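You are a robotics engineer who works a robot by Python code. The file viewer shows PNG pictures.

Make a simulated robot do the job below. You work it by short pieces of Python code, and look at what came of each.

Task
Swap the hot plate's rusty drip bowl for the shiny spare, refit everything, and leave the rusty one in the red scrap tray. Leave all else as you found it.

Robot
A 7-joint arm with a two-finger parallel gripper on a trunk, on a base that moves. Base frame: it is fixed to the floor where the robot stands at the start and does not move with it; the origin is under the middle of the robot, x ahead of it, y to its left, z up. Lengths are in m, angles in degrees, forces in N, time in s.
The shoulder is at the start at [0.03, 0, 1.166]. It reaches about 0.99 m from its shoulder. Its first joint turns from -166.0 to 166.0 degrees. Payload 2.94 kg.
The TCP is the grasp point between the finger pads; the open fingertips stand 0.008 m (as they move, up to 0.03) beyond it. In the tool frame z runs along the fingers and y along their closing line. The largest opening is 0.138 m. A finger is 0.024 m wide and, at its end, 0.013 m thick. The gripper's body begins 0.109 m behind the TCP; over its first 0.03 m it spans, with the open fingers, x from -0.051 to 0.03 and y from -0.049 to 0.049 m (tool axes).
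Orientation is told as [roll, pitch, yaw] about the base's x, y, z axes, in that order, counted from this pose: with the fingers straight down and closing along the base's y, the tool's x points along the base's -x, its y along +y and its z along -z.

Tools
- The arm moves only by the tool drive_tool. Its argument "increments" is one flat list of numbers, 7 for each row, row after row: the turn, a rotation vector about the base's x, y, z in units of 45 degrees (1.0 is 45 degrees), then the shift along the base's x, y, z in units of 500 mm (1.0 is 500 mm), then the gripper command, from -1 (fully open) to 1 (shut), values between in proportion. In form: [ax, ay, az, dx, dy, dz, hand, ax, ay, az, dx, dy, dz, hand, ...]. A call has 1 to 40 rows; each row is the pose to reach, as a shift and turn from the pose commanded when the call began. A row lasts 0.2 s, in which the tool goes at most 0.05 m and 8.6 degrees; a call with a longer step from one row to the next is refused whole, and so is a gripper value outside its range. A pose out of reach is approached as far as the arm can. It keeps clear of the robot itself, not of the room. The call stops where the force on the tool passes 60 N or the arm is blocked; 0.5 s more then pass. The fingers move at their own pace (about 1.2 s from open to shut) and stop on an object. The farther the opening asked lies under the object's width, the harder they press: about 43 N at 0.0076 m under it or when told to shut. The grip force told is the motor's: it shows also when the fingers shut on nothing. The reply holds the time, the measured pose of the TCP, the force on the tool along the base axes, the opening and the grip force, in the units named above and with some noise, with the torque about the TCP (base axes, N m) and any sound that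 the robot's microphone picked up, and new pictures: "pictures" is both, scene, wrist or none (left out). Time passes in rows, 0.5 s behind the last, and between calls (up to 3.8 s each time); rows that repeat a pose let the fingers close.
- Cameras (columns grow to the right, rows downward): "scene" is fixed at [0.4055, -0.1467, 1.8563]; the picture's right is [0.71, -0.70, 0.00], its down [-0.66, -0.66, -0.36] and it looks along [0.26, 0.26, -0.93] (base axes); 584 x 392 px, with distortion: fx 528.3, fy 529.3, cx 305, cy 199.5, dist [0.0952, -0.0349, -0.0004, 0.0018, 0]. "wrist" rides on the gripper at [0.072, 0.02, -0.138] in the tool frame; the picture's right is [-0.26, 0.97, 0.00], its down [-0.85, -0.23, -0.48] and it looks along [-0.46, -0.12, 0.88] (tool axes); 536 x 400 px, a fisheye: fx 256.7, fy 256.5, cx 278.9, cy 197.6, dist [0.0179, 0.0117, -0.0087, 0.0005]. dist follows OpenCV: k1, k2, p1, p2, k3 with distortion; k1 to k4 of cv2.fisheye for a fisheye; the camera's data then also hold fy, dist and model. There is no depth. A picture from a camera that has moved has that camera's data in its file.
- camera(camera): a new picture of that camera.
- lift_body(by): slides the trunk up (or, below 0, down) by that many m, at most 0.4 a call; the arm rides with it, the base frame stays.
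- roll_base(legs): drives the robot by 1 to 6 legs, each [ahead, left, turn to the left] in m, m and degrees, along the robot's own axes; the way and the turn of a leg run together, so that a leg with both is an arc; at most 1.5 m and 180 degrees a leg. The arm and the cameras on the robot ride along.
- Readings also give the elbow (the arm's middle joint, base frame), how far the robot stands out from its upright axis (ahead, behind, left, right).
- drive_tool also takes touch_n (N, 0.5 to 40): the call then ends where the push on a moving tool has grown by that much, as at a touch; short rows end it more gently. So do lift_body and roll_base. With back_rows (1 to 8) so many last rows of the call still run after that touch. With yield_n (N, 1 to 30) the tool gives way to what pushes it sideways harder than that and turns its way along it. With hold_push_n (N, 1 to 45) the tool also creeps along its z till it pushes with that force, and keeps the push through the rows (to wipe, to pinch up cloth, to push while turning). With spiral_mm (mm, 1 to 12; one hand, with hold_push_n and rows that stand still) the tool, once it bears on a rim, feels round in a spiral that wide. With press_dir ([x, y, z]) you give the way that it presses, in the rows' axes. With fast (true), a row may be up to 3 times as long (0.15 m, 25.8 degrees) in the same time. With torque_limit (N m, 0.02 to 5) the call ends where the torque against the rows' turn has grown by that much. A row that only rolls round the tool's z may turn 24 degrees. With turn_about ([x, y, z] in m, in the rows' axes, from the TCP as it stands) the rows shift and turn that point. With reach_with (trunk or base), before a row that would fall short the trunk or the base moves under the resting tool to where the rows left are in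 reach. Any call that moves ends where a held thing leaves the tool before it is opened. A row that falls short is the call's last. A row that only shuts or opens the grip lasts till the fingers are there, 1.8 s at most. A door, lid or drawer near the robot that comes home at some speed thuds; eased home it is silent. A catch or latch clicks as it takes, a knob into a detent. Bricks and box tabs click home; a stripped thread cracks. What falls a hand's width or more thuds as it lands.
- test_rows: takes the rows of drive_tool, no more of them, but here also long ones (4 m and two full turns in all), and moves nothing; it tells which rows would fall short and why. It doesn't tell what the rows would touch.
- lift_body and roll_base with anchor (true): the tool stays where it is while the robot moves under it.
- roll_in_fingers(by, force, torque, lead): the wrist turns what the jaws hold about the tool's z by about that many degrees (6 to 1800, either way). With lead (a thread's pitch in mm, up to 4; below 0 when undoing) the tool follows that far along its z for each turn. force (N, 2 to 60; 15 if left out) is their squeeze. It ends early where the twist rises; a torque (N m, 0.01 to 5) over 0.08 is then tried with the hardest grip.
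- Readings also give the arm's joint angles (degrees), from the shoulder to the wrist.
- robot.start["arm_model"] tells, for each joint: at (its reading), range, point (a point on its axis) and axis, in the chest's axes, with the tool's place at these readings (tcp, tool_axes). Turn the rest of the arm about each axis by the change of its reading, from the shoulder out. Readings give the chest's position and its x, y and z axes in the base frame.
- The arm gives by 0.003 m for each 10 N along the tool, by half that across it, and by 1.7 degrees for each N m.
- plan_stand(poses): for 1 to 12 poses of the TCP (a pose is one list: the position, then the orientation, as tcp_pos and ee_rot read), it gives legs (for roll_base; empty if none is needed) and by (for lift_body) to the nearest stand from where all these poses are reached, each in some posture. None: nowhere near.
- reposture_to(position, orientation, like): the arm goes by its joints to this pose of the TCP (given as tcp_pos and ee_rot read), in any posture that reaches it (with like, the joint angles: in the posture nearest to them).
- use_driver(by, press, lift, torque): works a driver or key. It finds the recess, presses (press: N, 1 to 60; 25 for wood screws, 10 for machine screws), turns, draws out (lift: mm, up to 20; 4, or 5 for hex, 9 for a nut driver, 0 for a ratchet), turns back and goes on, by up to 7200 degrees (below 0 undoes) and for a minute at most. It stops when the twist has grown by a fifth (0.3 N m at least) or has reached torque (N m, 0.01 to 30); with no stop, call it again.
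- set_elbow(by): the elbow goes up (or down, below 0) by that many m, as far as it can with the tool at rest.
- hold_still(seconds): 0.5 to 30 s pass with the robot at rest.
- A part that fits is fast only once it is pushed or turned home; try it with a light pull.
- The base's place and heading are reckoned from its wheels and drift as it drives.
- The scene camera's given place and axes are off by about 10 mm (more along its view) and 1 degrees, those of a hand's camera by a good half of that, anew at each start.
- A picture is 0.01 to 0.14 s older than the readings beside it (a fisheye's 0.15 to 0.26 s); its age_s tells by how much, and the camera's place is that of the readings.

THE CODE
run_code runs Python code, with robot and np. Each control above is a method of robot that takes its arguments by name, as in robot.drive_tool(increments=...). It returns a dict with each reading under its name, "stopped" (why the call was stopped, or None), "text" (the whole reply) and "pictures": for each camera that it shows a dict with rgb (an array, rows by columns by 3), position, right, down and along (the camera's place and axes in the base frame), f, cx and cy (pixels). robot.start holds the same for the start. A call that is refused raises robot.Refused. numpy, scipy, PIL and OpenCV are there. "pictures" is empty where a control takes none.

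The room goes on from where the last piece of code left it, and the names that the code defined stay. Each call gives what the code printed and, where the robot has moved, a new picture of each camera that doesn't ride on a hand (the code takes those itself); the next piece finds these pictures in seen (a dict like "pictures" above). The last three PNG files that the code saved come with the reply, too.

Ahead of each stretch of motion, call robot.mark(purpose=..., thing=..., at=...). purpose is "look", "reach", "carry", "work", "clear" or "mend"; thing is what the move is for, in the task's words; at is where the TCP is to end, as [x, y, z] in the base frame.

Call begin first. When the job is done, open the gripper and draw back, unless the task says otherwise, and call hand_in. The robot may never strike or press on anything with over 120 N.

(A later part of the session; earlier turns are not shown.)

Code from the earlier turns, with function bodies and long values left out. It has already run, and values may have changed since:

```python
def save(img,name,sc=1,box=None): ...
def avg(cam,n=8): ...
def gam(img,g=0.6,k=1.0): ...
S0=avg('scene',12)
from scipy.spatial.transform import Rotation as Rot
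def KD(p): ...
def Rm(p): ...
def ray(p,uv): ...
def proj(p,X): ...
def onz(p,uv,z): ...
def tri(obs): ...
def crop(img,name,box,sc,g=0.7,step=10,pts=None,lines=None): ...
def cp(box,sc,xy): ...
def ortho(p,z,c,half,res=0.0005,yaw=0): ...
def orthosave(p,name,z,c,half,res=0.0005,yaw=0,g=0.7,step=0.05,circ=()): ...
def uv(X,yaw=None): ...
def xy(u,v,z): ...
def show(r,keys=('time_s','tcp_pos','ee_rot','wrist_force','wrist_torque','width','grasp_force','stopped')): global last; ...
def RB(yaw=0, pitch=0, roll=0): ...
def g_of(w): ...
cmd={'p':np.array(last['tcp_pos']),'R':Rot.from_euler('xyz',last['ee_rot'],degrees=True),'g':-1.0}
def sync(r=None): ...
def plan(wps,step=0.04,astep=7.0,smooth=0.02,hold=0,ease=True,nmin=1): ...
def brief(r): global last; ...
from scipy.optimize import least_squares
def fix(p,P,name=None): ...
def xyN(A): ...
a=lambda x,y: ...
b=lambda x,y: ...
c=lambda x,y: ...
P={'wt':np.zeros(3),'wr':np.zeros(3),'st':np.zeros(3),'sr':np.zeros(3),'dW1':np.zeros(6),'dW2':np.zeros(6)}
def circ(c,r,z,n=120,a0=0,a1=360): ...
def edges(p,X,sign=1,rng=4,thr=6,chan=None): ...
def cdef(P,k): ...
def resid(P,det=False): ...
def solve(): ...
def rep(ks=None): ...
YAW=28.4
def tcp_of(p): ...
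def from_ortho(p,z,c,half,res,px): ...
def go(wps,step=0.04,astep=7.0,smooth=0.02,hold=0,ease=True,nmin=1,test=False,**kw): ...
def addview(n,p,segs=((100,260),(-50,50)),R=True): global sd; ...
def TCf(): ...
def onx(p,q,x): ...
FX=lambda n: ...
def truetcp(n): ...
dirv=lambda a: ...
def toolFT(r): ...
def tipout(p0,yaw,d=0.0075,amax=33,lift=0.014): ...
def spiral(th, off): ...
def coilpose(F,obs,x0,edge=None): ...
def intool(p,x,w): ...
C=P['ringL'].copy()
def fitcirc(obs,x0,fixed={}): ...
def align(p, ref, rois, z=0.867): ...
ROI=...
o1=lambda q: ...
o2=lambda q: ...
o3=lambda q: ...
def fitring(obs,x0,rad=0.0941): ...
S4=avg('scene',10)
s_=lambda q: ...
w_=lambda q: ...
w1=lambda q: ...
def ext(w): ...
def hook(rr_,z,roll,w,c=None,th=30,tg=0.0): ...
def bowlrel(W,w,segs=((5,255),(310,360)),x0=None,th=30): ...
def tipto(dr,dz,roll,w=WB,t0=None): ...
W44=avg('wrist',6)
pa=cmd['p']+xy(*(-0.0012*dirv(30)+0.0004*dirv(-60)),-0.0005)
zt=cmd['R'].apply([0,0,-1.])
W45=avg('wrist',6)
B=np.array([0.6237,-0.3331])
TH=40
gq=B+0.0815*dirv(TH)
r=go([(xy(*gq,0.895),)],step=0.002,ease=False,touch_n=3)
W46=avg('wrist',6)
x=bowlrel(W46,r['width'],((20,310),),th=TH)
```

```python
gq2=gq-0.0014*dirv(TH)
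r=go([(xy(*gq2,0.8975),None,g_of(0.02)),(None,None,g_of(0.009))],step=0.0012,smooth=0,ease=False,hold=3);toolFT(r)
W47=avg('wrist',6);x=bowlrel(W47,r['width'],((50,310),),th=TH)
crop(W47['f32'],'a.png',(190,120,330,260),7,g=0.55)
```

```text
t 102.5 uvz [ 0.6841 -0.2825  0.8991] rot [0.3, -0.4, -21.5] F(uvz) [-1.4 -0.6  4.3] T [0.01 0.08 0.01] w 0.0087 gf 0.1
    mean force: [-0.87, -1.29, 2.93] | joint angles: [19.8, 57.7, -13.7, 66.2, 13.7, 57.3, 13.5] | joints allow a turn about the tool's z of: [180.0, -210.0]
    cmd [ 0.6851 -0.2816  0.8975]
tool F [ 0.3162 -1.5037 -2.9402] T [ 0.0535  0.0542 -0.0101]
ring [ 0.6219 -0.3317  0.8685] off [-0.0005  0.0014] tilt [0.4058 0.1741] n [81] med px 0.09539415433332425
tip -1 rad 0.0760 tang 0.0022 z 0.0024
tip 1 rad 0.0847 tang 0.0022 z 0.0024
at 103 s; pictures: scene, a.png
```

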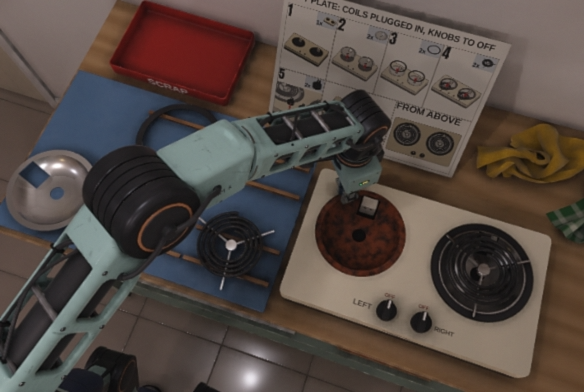

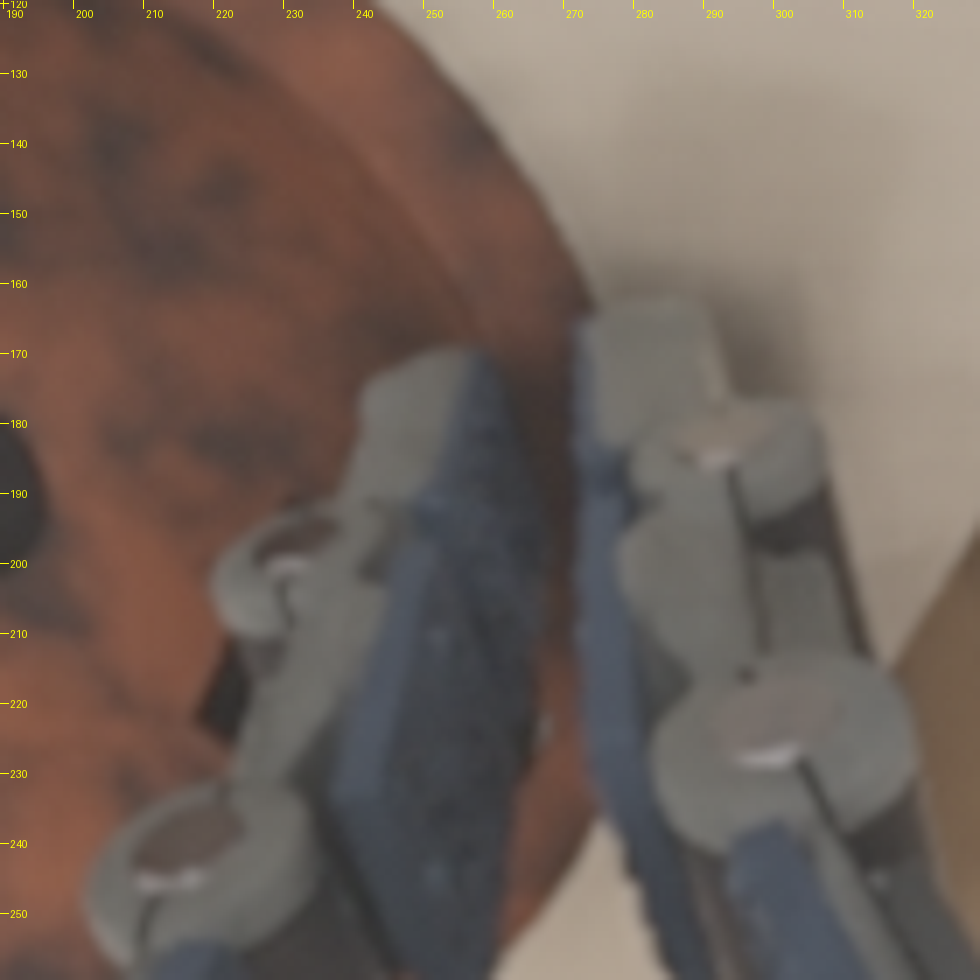

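```python
B=np.array([0.6222,-0.332])
def swing(s,z=0.8995):
    a=17*s;c=B+np.array([0.064*(1-np.cos(np.radians(a)))+0.0045*s,0.064*np.sin(np.radians(a))]);return (xy(*(c+0.0775*dirv(262-a)),z),RB(-8-a),g_of(0.001))
robot.mark(purpose='mend',thing='rusty drip bowl: tip it in its well',at=swing(0)[0].tolist())
g0=cmd['g']
r=go([(cmd['p']+[0,0,0.016],),(swing(0,0.916)[0],RB(-8),g0),(swing(0,0.8992)[0],RB(-8),g0)],step=0.022,astep=6,smooth=0.006);toolFT(r)
rows,end=plan([swing(s,0.8992)[:2] for s in np.linspace(0,1,6)[1:]],step=0.0025,astep=2,smooth=0,ease=False);rows=np.r_[np.c_[np.zeros((2,6)),rows[:2,6]],rows]
robot.mark(purpose='work',thing='rusty drip bowl: tip it in its well',at=end[0].tolist())
r=robot.drive_tool(increments=rows.ravel().tolist(),hold_push_n=7);brief(r);toolFT(r)
cmd['p'],cmd['R'],cmd['g']=end;print('nominal',uv(cmd['p']))
W48=avg('wrist',6);S5=avg('scene',8)
save(gam(W48['f32'],0.6),'a.png',2.5)
orthosave(fix(W48,P),'b.png',0.869,xy(*C,0),(0.125,0.135),0.00025,yaw=YAW,g=0.5,step=0.01)
```

```text
t 105.0 uvz [ 0.6128 -0.4086  0.9004] rot [0.1, -0.1, 20.2] F(uvz) [ 0.2 -0.7 -0.5] T [-0.02 -0.01  0.01] w 0.0087 gf 0.0
    joint angles: [37.8, 59.8, -4.8, 60.4, 4.9, 60.0, -36.4] | joints allow a turn about the tool's z of: [230.0, -160.0]
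    cmd [ 0.6114 -0.4087  0.8992]
tool F [-0.2957 -0.6428  0.4994] T [ 0.0163 -0.0153 -0.0101]
t 108.2 uvz [ 0.5979 -0.3865  0.9004] rot [-0.2, -0.5, 3.4] F(uvz) [ 1.1 -3.3  7. ] T [-0.2   0.02  0.02] w 0.0087 gf 0.4
    joint angles: [34.8, 55.2, -8.3, 70.2, 8.4, 54.6, -21.3] | joints allow a turn about the tool's z of: [220.0, -180.0]
tool F [-2.5141 -2.5743 -6.9694] T [ 0.1842 -0.0693 -0.0214]
nominal [[ 0.5967 -0.3835  0.8992]]
at 108 s; pictures: scene, a.png, b.png
```

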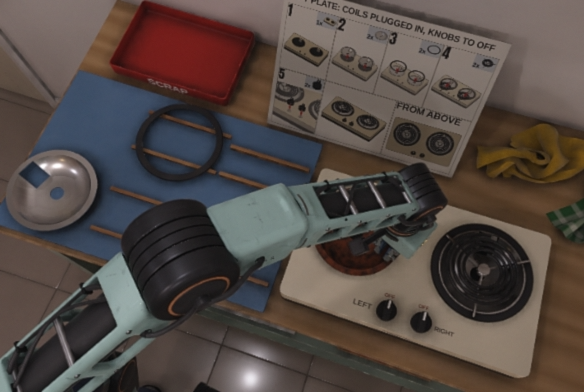

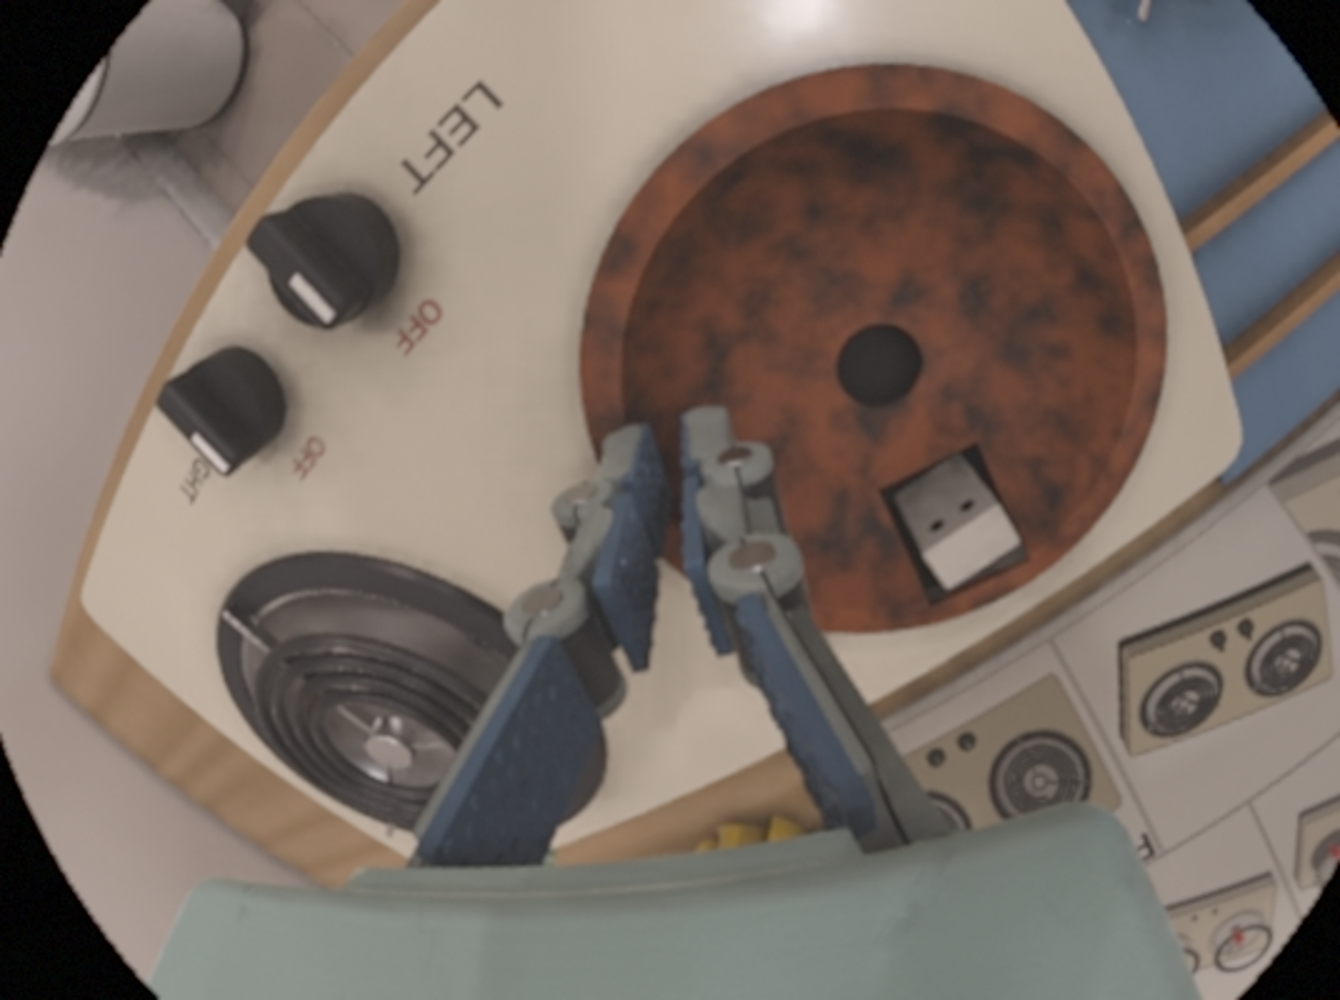

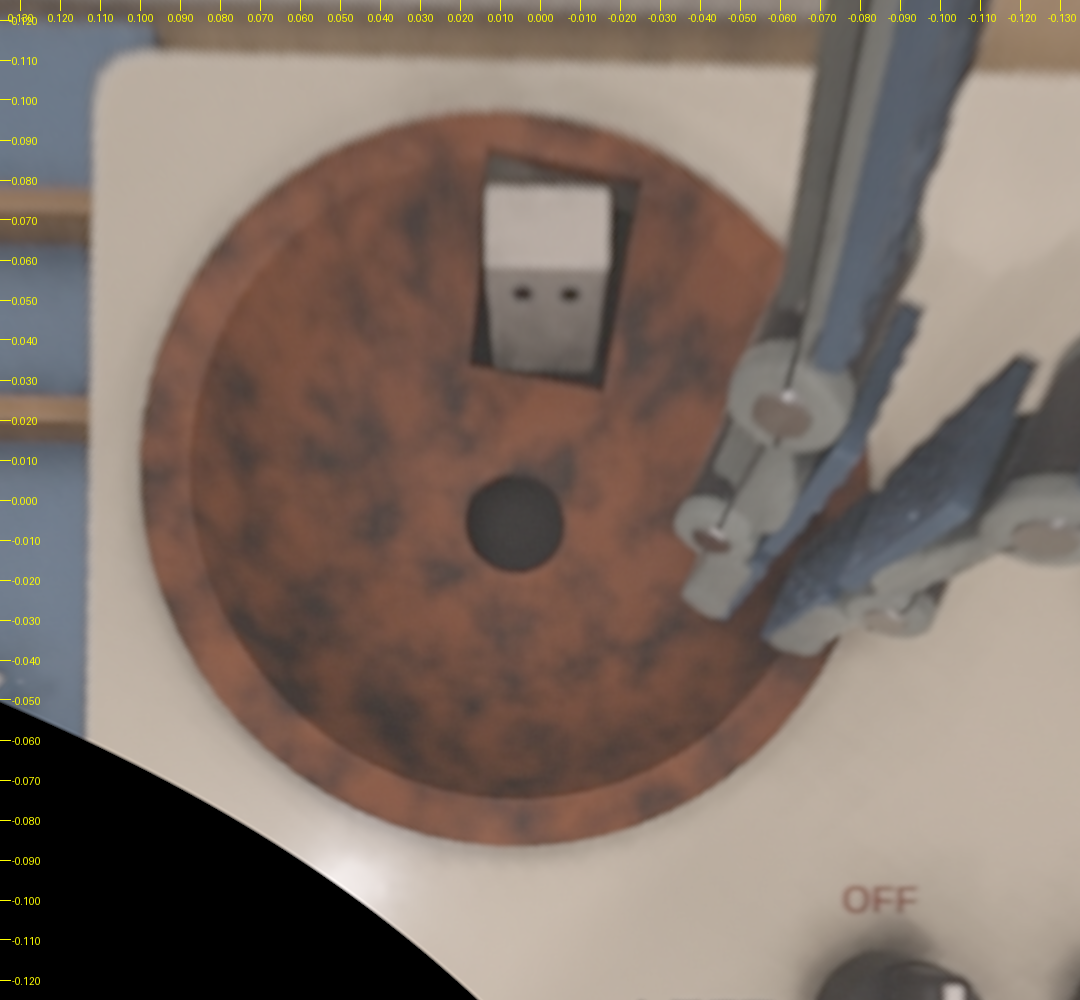

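```python
F48=align(W48,FX('W23'),ROI[:2]+ROI[3:5]+[(0.72,0.74,-0.39,-0.36),(0.72,0.74,-0.28,-0.22)])
x=fitring([(F48,((-35,235),),1,6,None),(fix(S5,P),((120,215),),1,6,None)],[C[0]+0.003,C[1]+0.008,0.872,0.04,0],0.0879)
x=bowlrel(W48,0.0087,((-35,235),),x0=x,th=245)
def vline(F,u0,u1,v,z=0.867):
    E=edges(F,xyN(np.c_[np.linspace(u0,u1,30),np.full(30,v)+1e-5*np.sin(np.linspace(0,3,30)),np.full(30,z)]),0,4,5);return uv(onz(F,E,z))[:,1].mean()
for S in(S0,S4,S5): print(vline(fix(S,P),0.5,0.7,-0.683))
crop(W48['f32'],'a.png',(335,160,435,260),10,g=0.55,step=5)
```

```text
align [-0.      0.0012 -0.0021 -0.0097  0.0048  0.0114] tcp [ 0.5997 -0.3867  0.8982]
ring [ 0.6228 -0.3265  0.8722] off [0.0004 0.0065] tilt [ 3.254  -0.5741] n [90, 28] med px 0.12297528905009446
ring [ 0.6239 -0.3277  0.8755] off [0.0015 0.0054] tilt [ 3.6186 -0.6935] n [90] med px 0.09429314554522557
tip -1 rad 0.0689 tang -0.0037 z 0.0011
tip 1 rad 0.0602 tang -0.0038 z 0.0005
-0.6793880143455108
-0.6793937299907931
-0.6793707569206459
at 108 s; pictures: a.png
```

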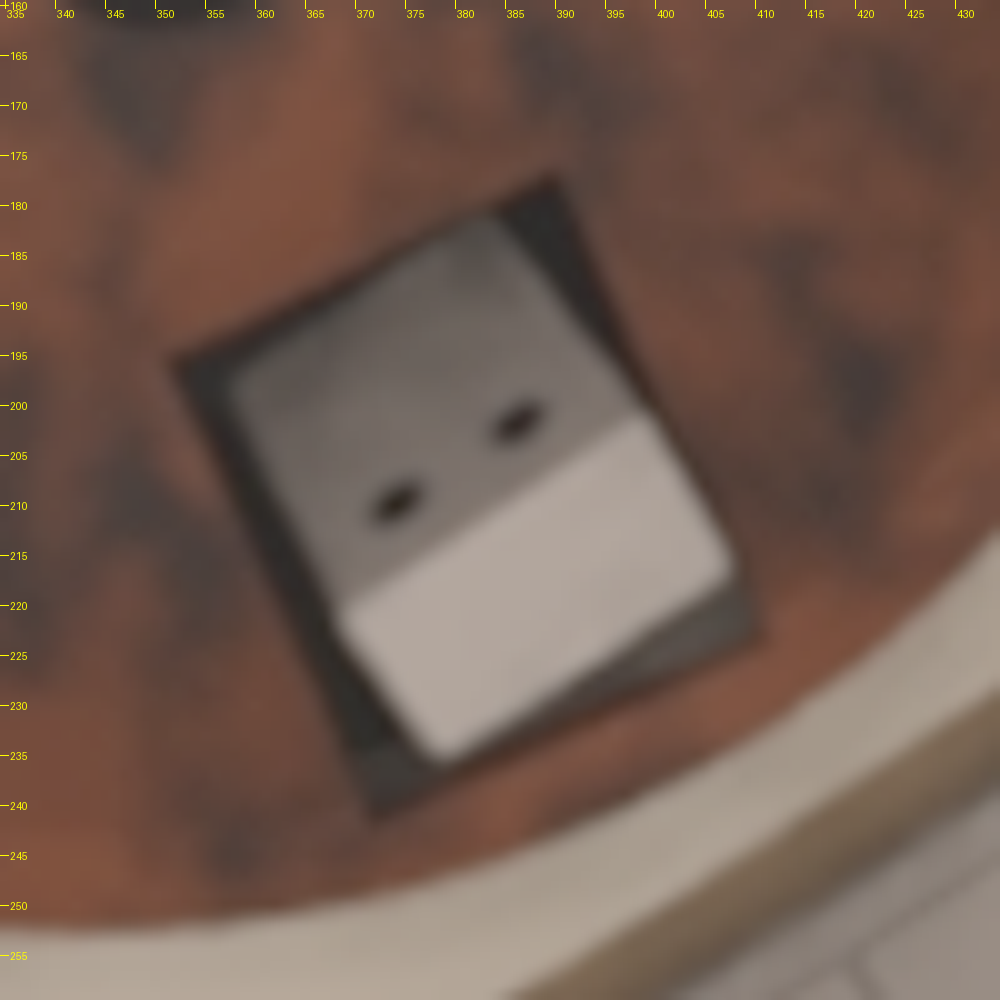

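```python
rows,end=plan([(cmd['p']+xy(*(0.011*dirv(62)),0),)],step=0.0014,ease=False);rows=np.r_[np.c_[np.zeros((2,6)),rows[:2,6]],rows]
robot.mark(purpose='work',thing='rusty drip bowl: tip it in its well',at=end[0].tolist())
r=robot.drive_tool(increments=rows.ravel().tolist(),hold_push_n=12);brief(r);toolFT(r)
cmd['p'],cmd['R'],cmd['g']=end;print('nominal',uv(cmd['p']))
W49=avg('wrist',6)
x=bowlrel(W49,0.0087,((-35,225),),x0=[C[0]+0.004,C[1]+0.011,0.877,0.08,-0.02],th=245)
orthosave(fix(W49,P),'b.png',0.869,xy(*C,0),(0.125,0.135),0.00025,yaw=YAW,g=0.5,step=0.01)
crop(W49['f32'],'a.png',(335,160,435,260),10,g=0.55,step=5)
```

```text
t 110.6 uvz [ 0.6018 -0.3743  0.8919] rot [0.0, -0.4, 3.3] F(uvz) [-1.8 -3.   7.2] T [-0.2   0.03 -0.07] w 0.0094 gf 0.6
    joint angles: [33.8, 55.5, -8.3, 71.2, 8.4, 53.5, -20.4] | joints allow a turn about the tool's z of: [220.0, -180.0]
tool F [ 0.251  -3.4884 -7.2019] T [ 0.1942 -0.0589  0.0686]
nominal [[ 0.6019 -0.3738  0.8992]]
ring [ 0.6253 -0.331   0.8986] off [0.0029 0.0021] tilt [ 10.4291 -14.9854] n [35] med px 0.3071200444957637
tip -1 rad 0.0624 tang 0.0064 z -0.0178
tip 1 rad 0.0540 tang 0.0065 z -0.0202
at 111 s; pictures: scene, b.png, a.png
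```

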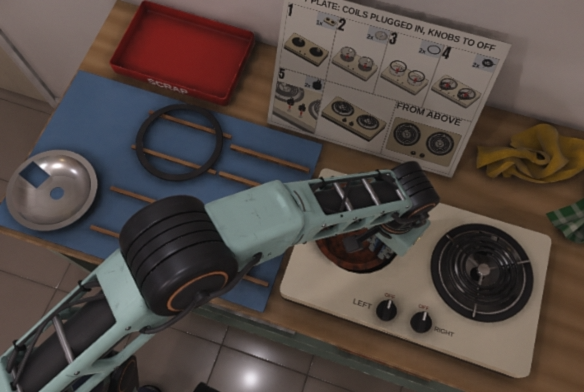

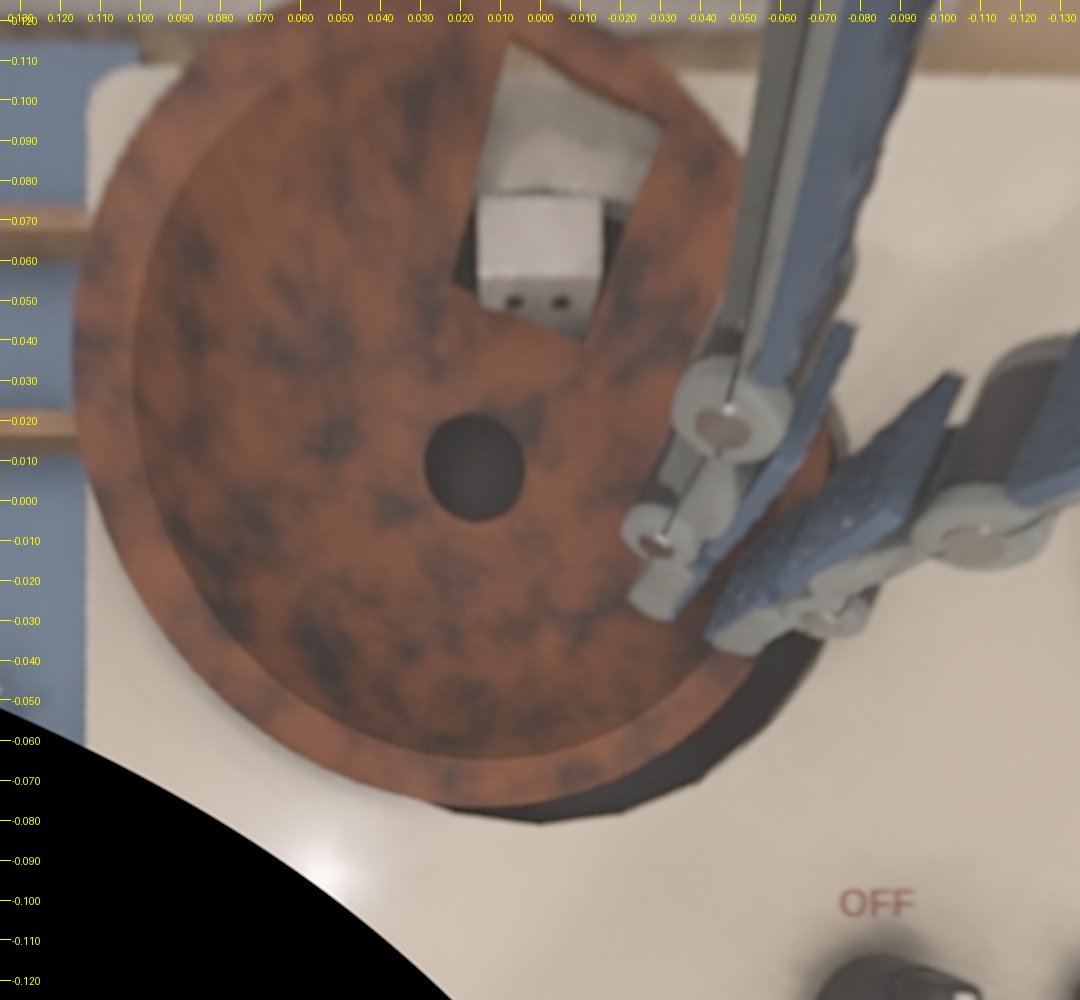

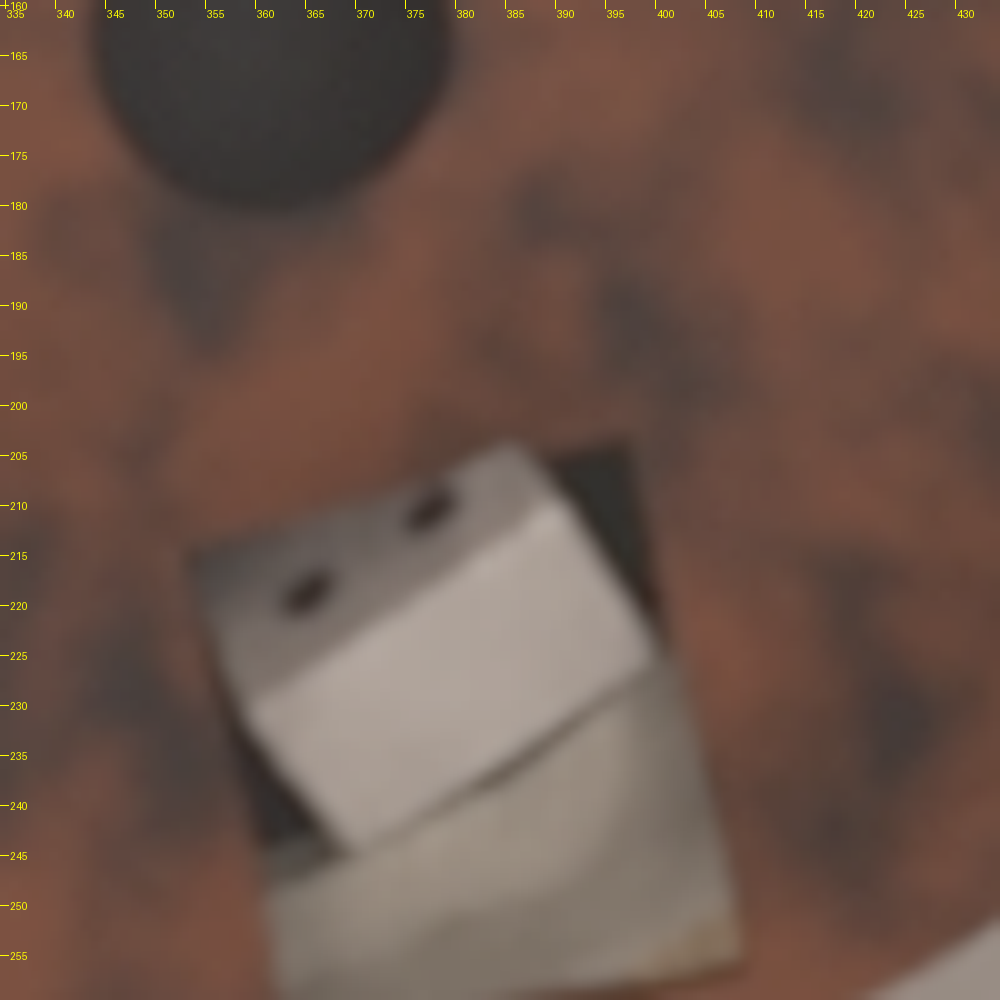

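```python
def ringfrompts(F,px,x0,rad=0.0879):
    def f(x):
        n=xyN(Rot.from_rotvec([x[3],x[4],0]).apply([0,0,1.]))[0];c=xyN(x[:3])[0];d=ray(F,px);s=((c-F['position'])@n)/(d@n);return (np.linalg.norm(F['position']+d*s[:,None]-c,axis=1)-rad)*1000
    return least_squares(f,x0,x_scale=[.01]*3+[.1]*2).x
F=fix(W49,P);px=[from_ortho(F,0.869,xy(*C,0),(.125,.135),0.00025,q) for q in[(72,360),(130,150),(290,8),(600,10),(740,150),(130,590),(280,750),(490,806),(700,720),(828,460)]]
x=ringfrompts(F,px,[C[0]+0.01,C[1]+0.015,0.88,0.15,-0.1]);x=bowlrel(W49,0.009,((-30,160),),x0=x,th=245)
cmd['p'][2]=0.8898
robot.mark(purpose='clear',thing='rusty drip bowl',at=(cmd['p']+[0,0,0.03]).tolist())
r=go([(cmd['p']+[0,0,0.008],),(cmd['p']+[0,0,0.03],)],step=0.004,smooth=0);toolFT(r)
W50=avg('wrist',6)
orthosave(fix(W50,P),'b.png',0.869,xy(*C,0),(0.135,0.135),0.00025,yaw=YAW,g=0.5,step=0.01)
x=bowlrel(W50,0.009,((-30,160),),x0=x,th=245)
```

```text
ring [ 0.6329 -0.3207  0.8799] off [0.0105 0.0124] tilt [10.7715 -9.3774] n [52] med px 0.08579392436874232
tip -1 rad 0.0696 tang 0.0052 z 0.0006
tip 1 rad 0.0609 tang 0.0052 z -0.0015
t 112.8 uvz [ 0.603  -0.3736  0.9177] rot [0.3, -0.2, 3.4] F(uvz) [ 0.2 -0.3 -0.3] T [ 0.01 -0.    0.01] w 0.0087 gf 0.0
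    joint angles: [33.8, 53.1, -8.3, 70.9, 8.3, 56.4, -20.3] | joints allow a turn about the tool's z of: [220.0, -180.0]
    cmd [ 0.6019 -0.3738  0.9198]
tool F [-0.2866 -0.219   0.2999] T [-0.01   -0.0005 -0.01  ]
ring [ 0.6342 -0.3196  0.8772] off [0.0118 0.0135] tilt [ 7.4673 -6.8244] n [56] med px 0.09164871858884964
tip -1 rad 0.0641 tang 0.0039 z 0.0237
tip 1 rad 0.0553 tang 0.0039 z 0.0222
at 113 s; pictures: scene, b.png
```

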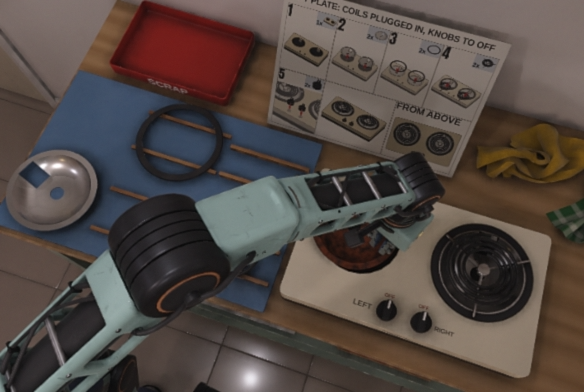

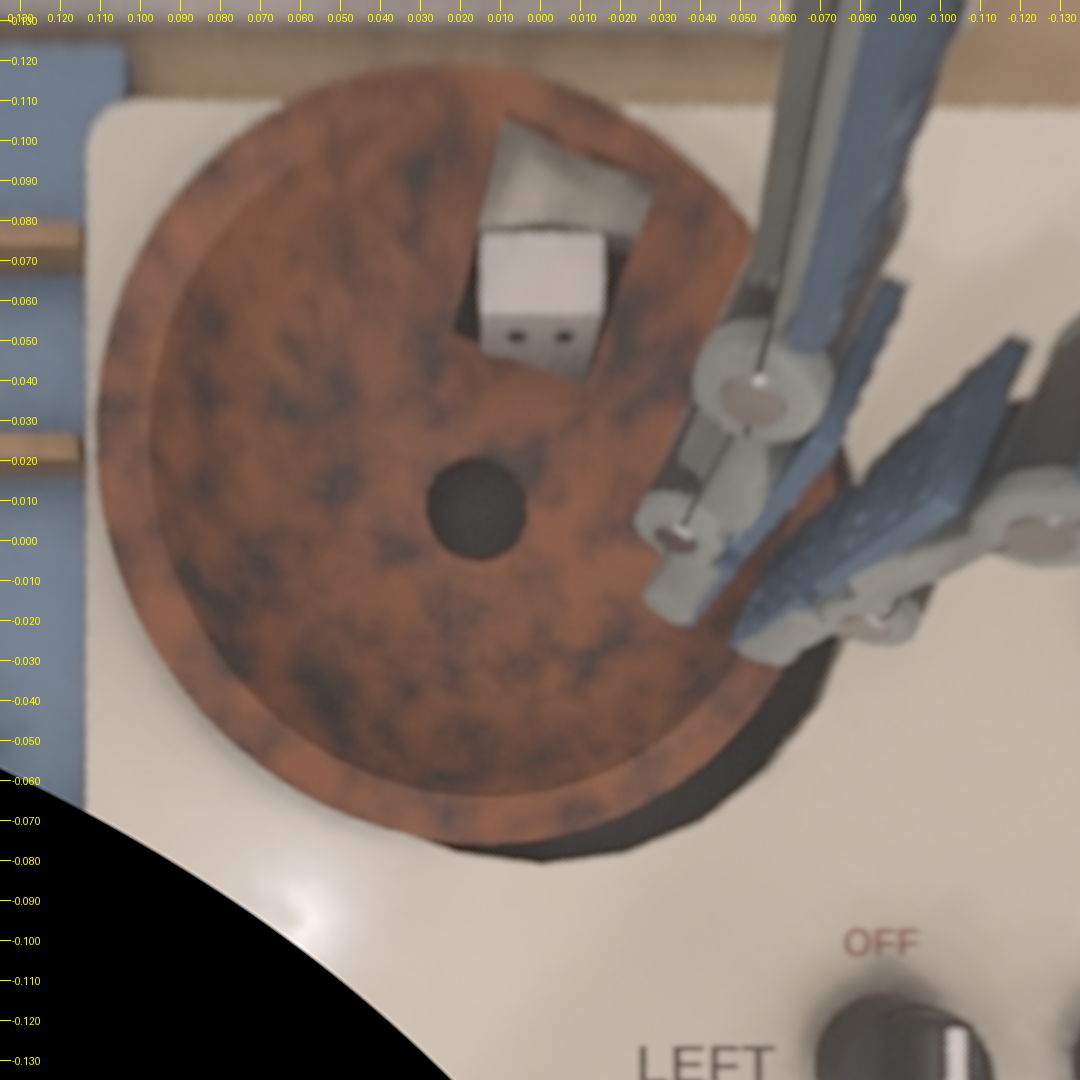

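```python
XB=x.copy();print(XB)
def rimpose(x,th,beta,r_,z_,w,back=0.0):
    # lower (outer, +y) pad edge at (r_,z_) in the bowl's frame, hand rolled by beta against the bowl's axis
    Rb=Rot.from_euler('z',YAW,degrees=True)*Rot.from_rotvec([x[3],x[4],0]);R=Rb*Rot.from_euler('xyz',[-beta,0,th-90],degrees=True)
    tip=xyN(x[:3])[0]+Rb.apply([*(r_*dirv(th)),z_]);return (tip-R.apply([0,w/2,-0.030-back]),R,g_of(w))
gw=rimpose(XB,80,68,0.0735,-0.0058,0.026);pw=rimpose(XB,80,68,0.0735,-0.0058,0.026,0.026)
print(uv(gw[0]),gw[1].as_euler('xyz',degrees=True),uv(gw[0]+gw[1].apply([[0.012,0.026,-0.03],[-0.012,0.026,-0.03]])))
wps=[(xy(0.615,-0.33,0.955),RB(-20,0,-12),g_of(0.02)),(pw[0]+xy(0,0.005,0.03),pw[1],pw[2]),pw]
go(wps,step=0.03,smooth=0.012,test=True)
robot.mark(purpose='reach',thing='rusty drip bowl, by its raised rim',at=gw[0].tolist())
r=go(wps,step=0.03,smooth=0.012);toolFT(r)
W51=avg('wrist',6);F=fix(W51,P)
def ringpts(x,rad=0.0879,z=0):
    t=np.radians(np.linspace(0,360,100));return xyN(Rot.from_rotvec([x[3],x[4],0]).apply(np.c_[rad*np.cos(t),rad*np.sin(t),z+0*t])+x[:3])
crop(W51['f32'],'a.png',(0,0,536,400),2.5,g=0.6,step=50,lines=[proj(F,ringpts(XB))])
crop(W51['f32'],'b.png',(170,60,350,260),6,g=0.55,step=10)
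```

```text
[ 0.6342 -0.3196  0.8772  0.1303 -0.1191]
[[ 0.648  -0.2278  0.9087]] [-59.4356  -5.4039  17.9951] [[ 0.661  -0.243   0.8723]
 [ 0.6375 -0.2387  0.8701]]
12 every row is in reach
t 115.5 uvz [ 0.6498 -0.206   0.9203] rot [-59.3, -5.3, 18.0] F(uvz) [-0.3 -0.2 -0.5] T [-0.    0.01  0.02] w 0.0252 gf 0.0
    joint angles: [-29.6, 67.6, -41.6, 87.7, -26.8, 49.3, 38.0] | joints allow a turn about the tool's z of: [190.0, -230.0]
    cmd [ 0.6509 -0.2056  0.9218]
tool F [0.3279 0.2915 0.433 ] T [ 0.0045 -0.0112 -0.0213]
at 116 s; pictures: scene, a.png, b.png
```

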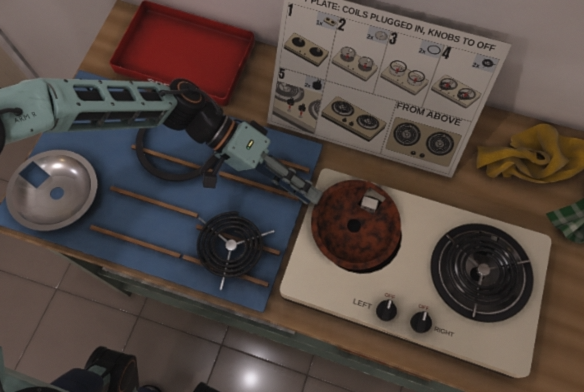

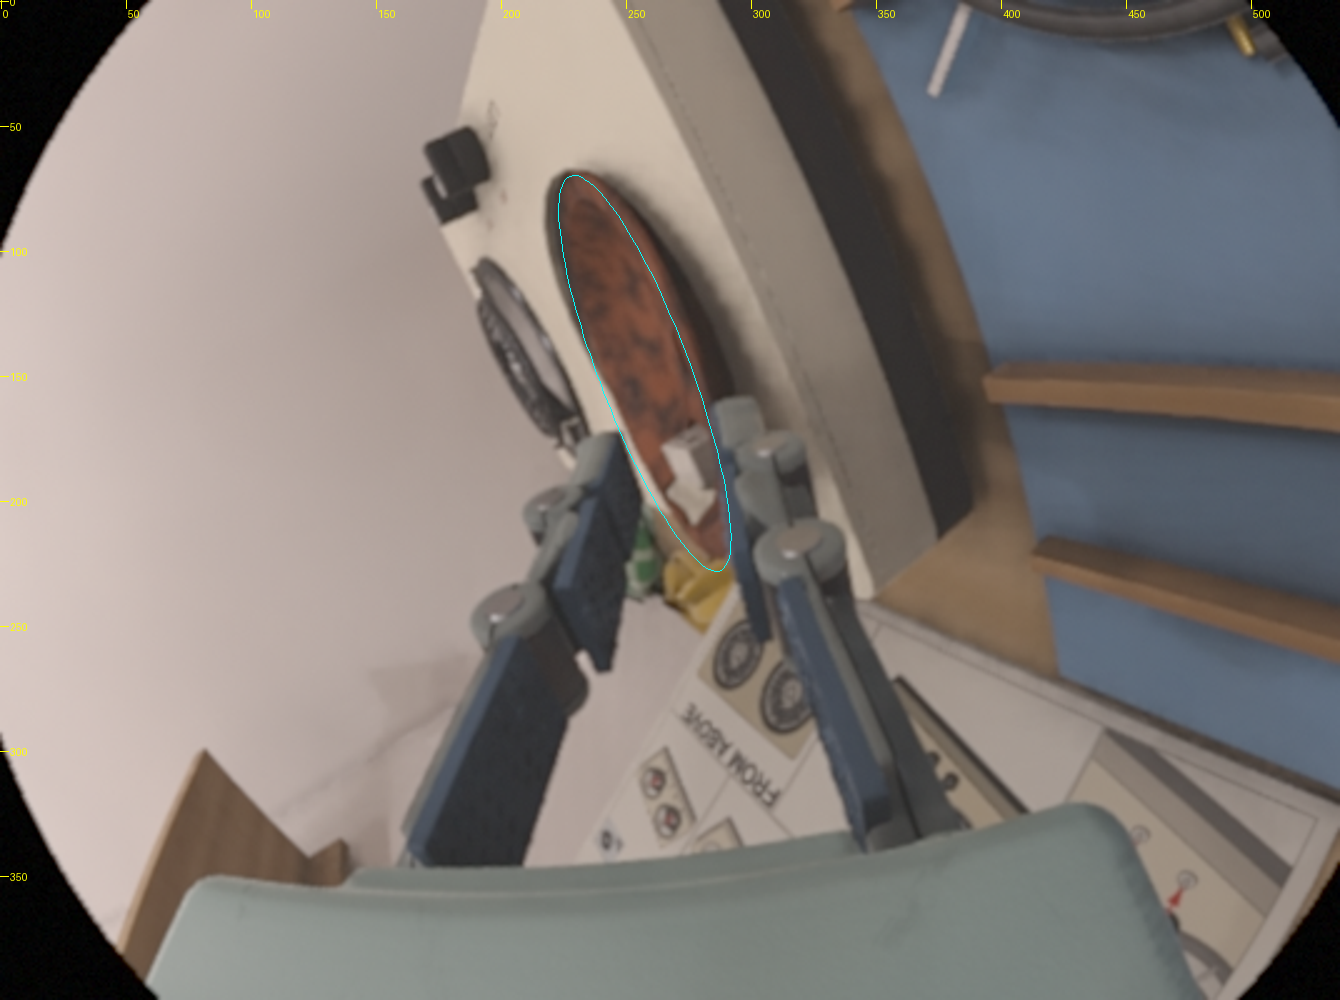

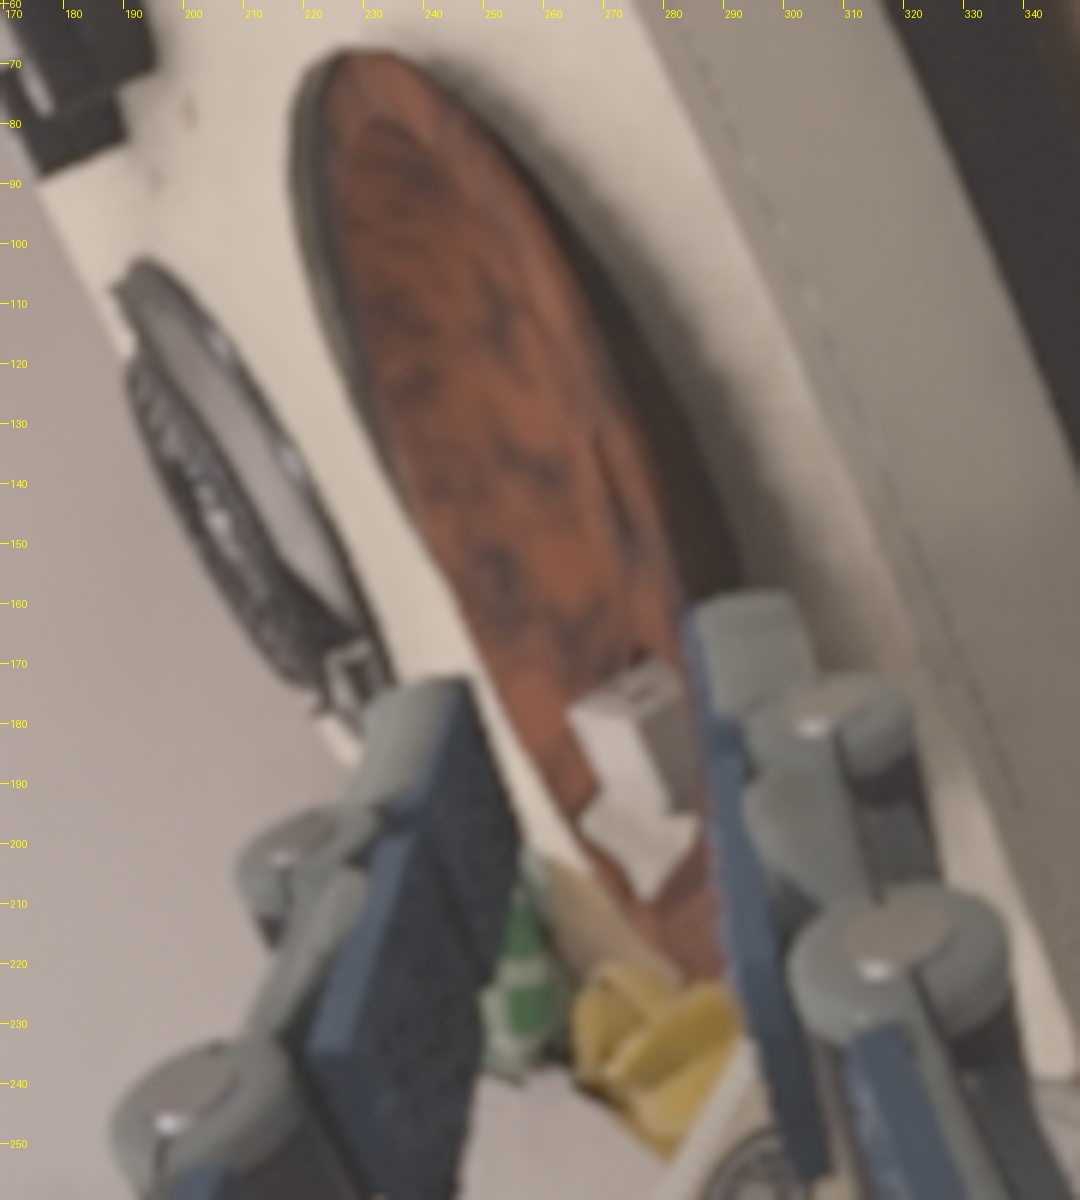

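```python
r=go([rimpose(XB,80,68,0.0955,-0.007,0.026),rimpose(XB,80,68,0.0745,-0.005,0.026)],step=0.004,smooth=0.002,touch_n=4);toolFT(r)
W52=avg('wrist',6)
crop(W52['f32'],'b.png',(170,50,350,260),5.5,g=0.55,step=10)
```

```text
t 118.0 uvz [ 0.6488 -0.2259  0.9071] rot [-59.3, -5.4, 18.1] F(uvz) [-0.  -0.2 -0.3] T [ 0.01 -0.04 -0.01] w 0.0252 gf 0.0
    joint angles: [-27.6, 69.1, -41.9, 87.5, -27.2, 46.8, 38.1] | joints allow a turn about the tool's z of: [190.0, -230.0]
    cmd [ 0.6481 -0.227   0.9096]
tool F [-0.0045  0.1466  0.3442] T [-0.0182 -0.0092  0.0385]
at 118 s; pictures: scene, b.png
```

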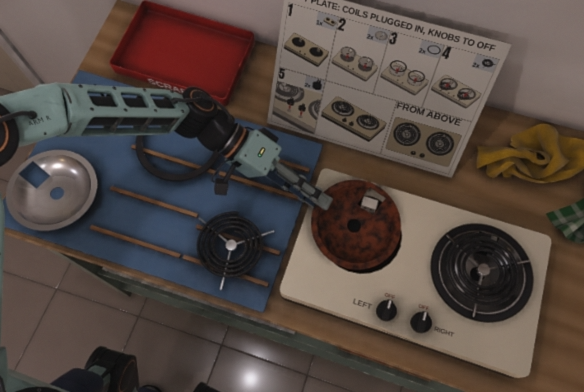

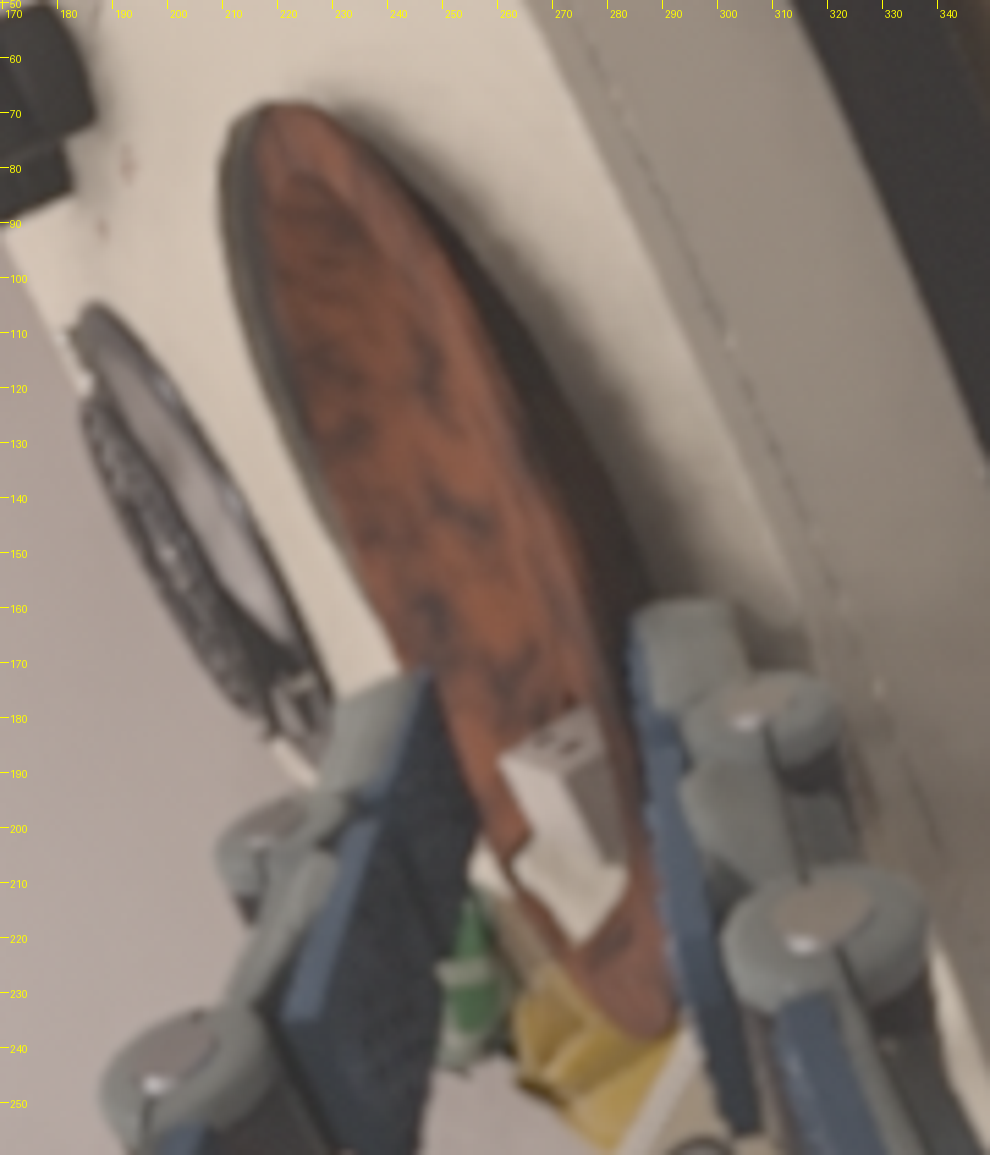

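```python
r=go([(None,None,g_of(0.014)),(None,None,1.0)],ease=False,smooth=0,nmin=3,hold=1);toolFT(r)
W53=avg('wrist',6);S5=avg('scene',6)
crop(W53['f32'],'b.png',(170,50,350,260),5.5,g=0.55,step=10)
crop(S5['f32'],'a.png',(280,160,420,285),7,g=0.55,step=10)
```

```text
t 119.8 uvz [ 0.6482 -0.2268  0.9081] rot [-60.1, -5.6, 18.0] F(uvz) [-1.  -0.2  2.8] T [-0.51 -0.01 -0.08] w 0.0057 gf 41.6
    mean force: [-0.13, 0.02, 0.63] | joint angles: [-28.0, 69.7, -42.2, 87.3, -27.3, 47.3, 38.7] | joints allow a turn about the tool's z of: [190.0, -230.0]
    cmd [ 0.6481 -0.227   0.9096]
tool F [ 0.0554 -0.524  -0.3696] T [ 0.5012 -0.0237  0.1038]
at 120 s; pictures: scene, b.png, a.png
```

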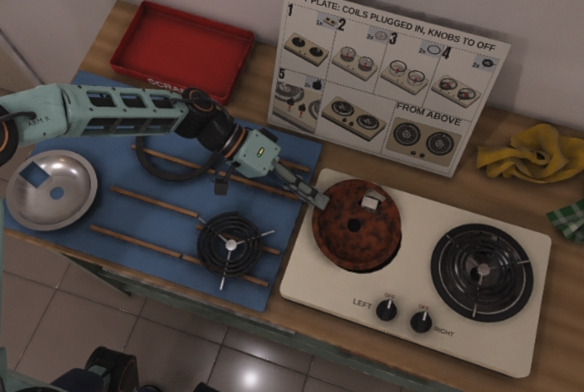

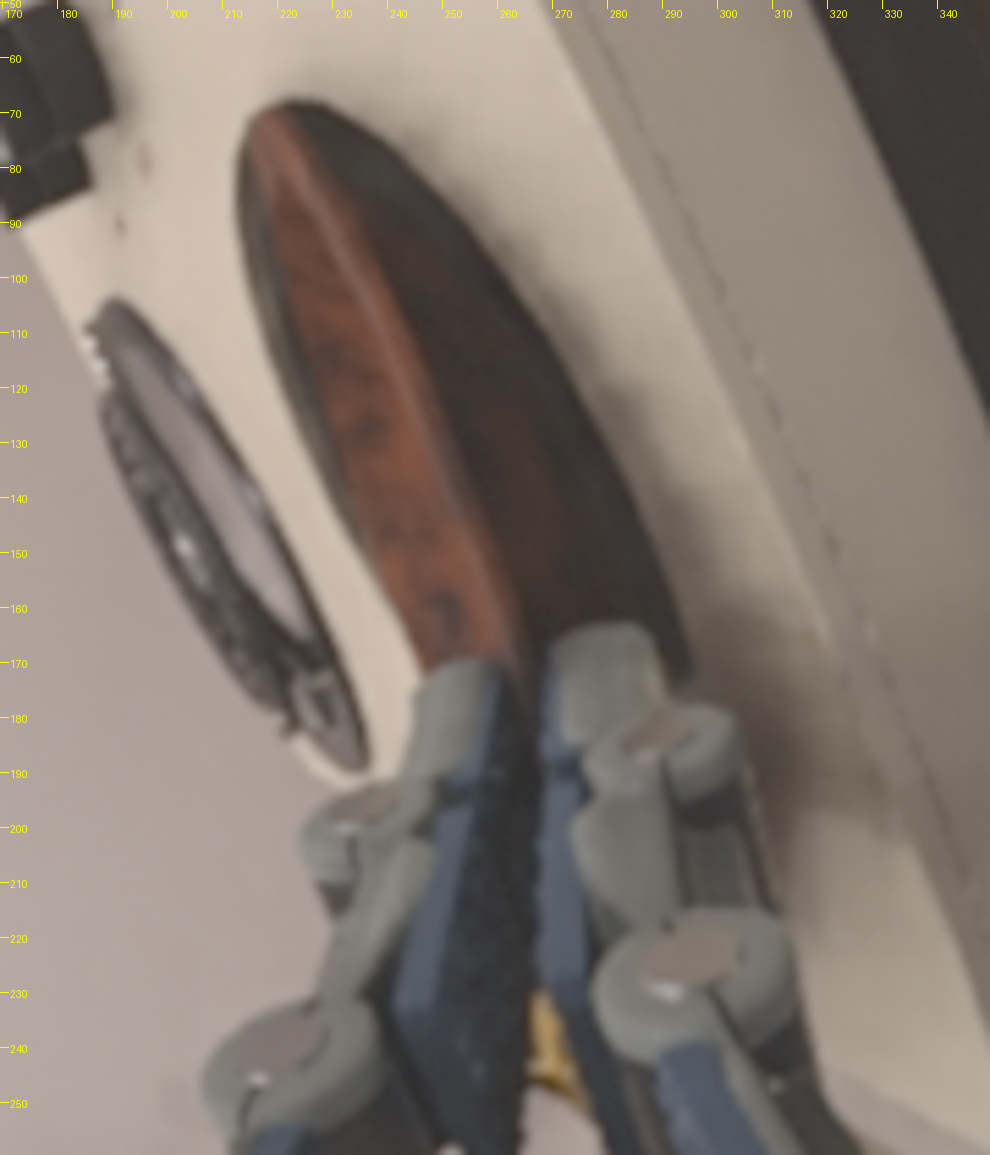

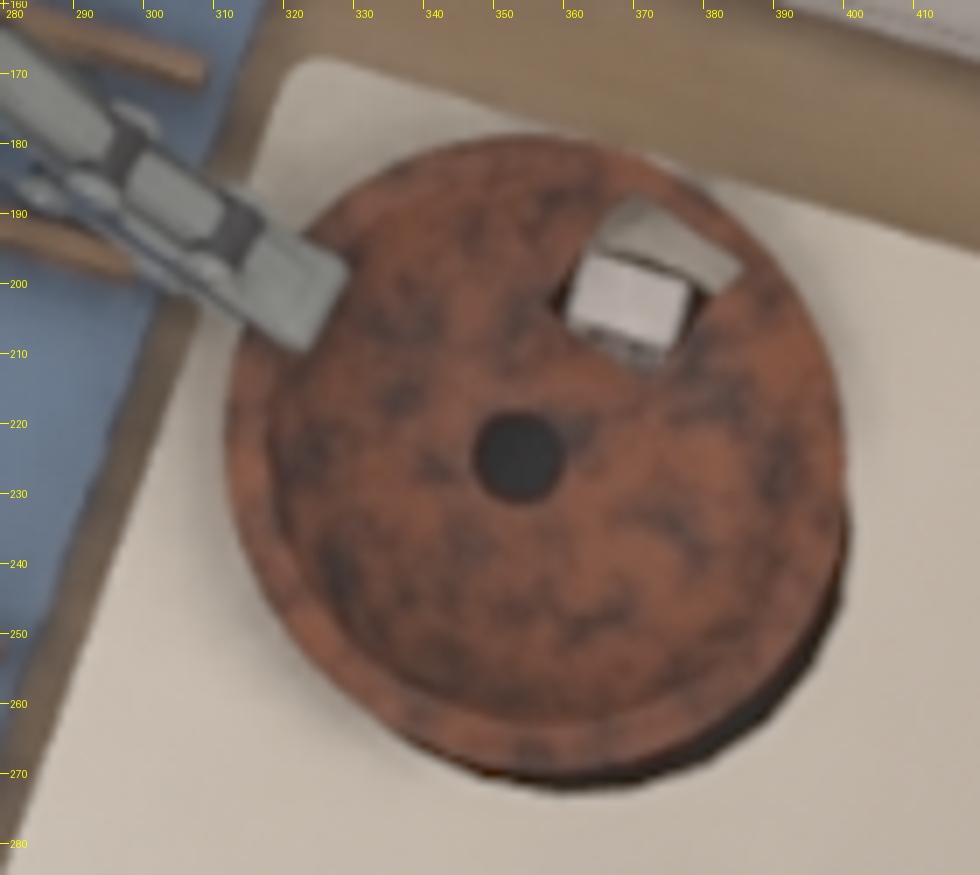

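```python
robot.mark(purpose='carry',thing='rusty drip bowl, to the scrap tray',at=xy(0.84,0.19,0.875).tolist())
Rn=cmd['R']*Rot.from_euler('x',-6,degrees=True)
r=go([(cmd['p']+xy(-0.003,0,0.06),Rn)],step=0.006,touch_n=8);toolFT(r)
W54=avg('wrist',6);S5=avg('scene',6)
save(gam(W54['f32'],0.55),'b.png',2.5)
crop(S5['f32'],'a.png',(280,160,420,285),7,g=0.55,step=10)
```

```text
t 122.9 uvz [ 0.6457 -0.2268  0.9673] rot [-65.2, -5.3, 18.2] F(uvz) [-1.1  0.3 -0.6] T [ 0.08 -0.02  0.03] w 0.0046 gf 41.4
    joint angles: [-31.3, 66.3, -45.8, 89.2, -29.9, 51.3, 37.4] | joints allow a turn about the tool's z of: [190.0, -230.0]
    cmd [ 0.6451 -0.227   0.9696]
tool F [1.1581 0.5139 0.0683] T [-0.0847 -0.0227 -0.0039]
at 123 s; pictures: scene, b.png, a.png
```

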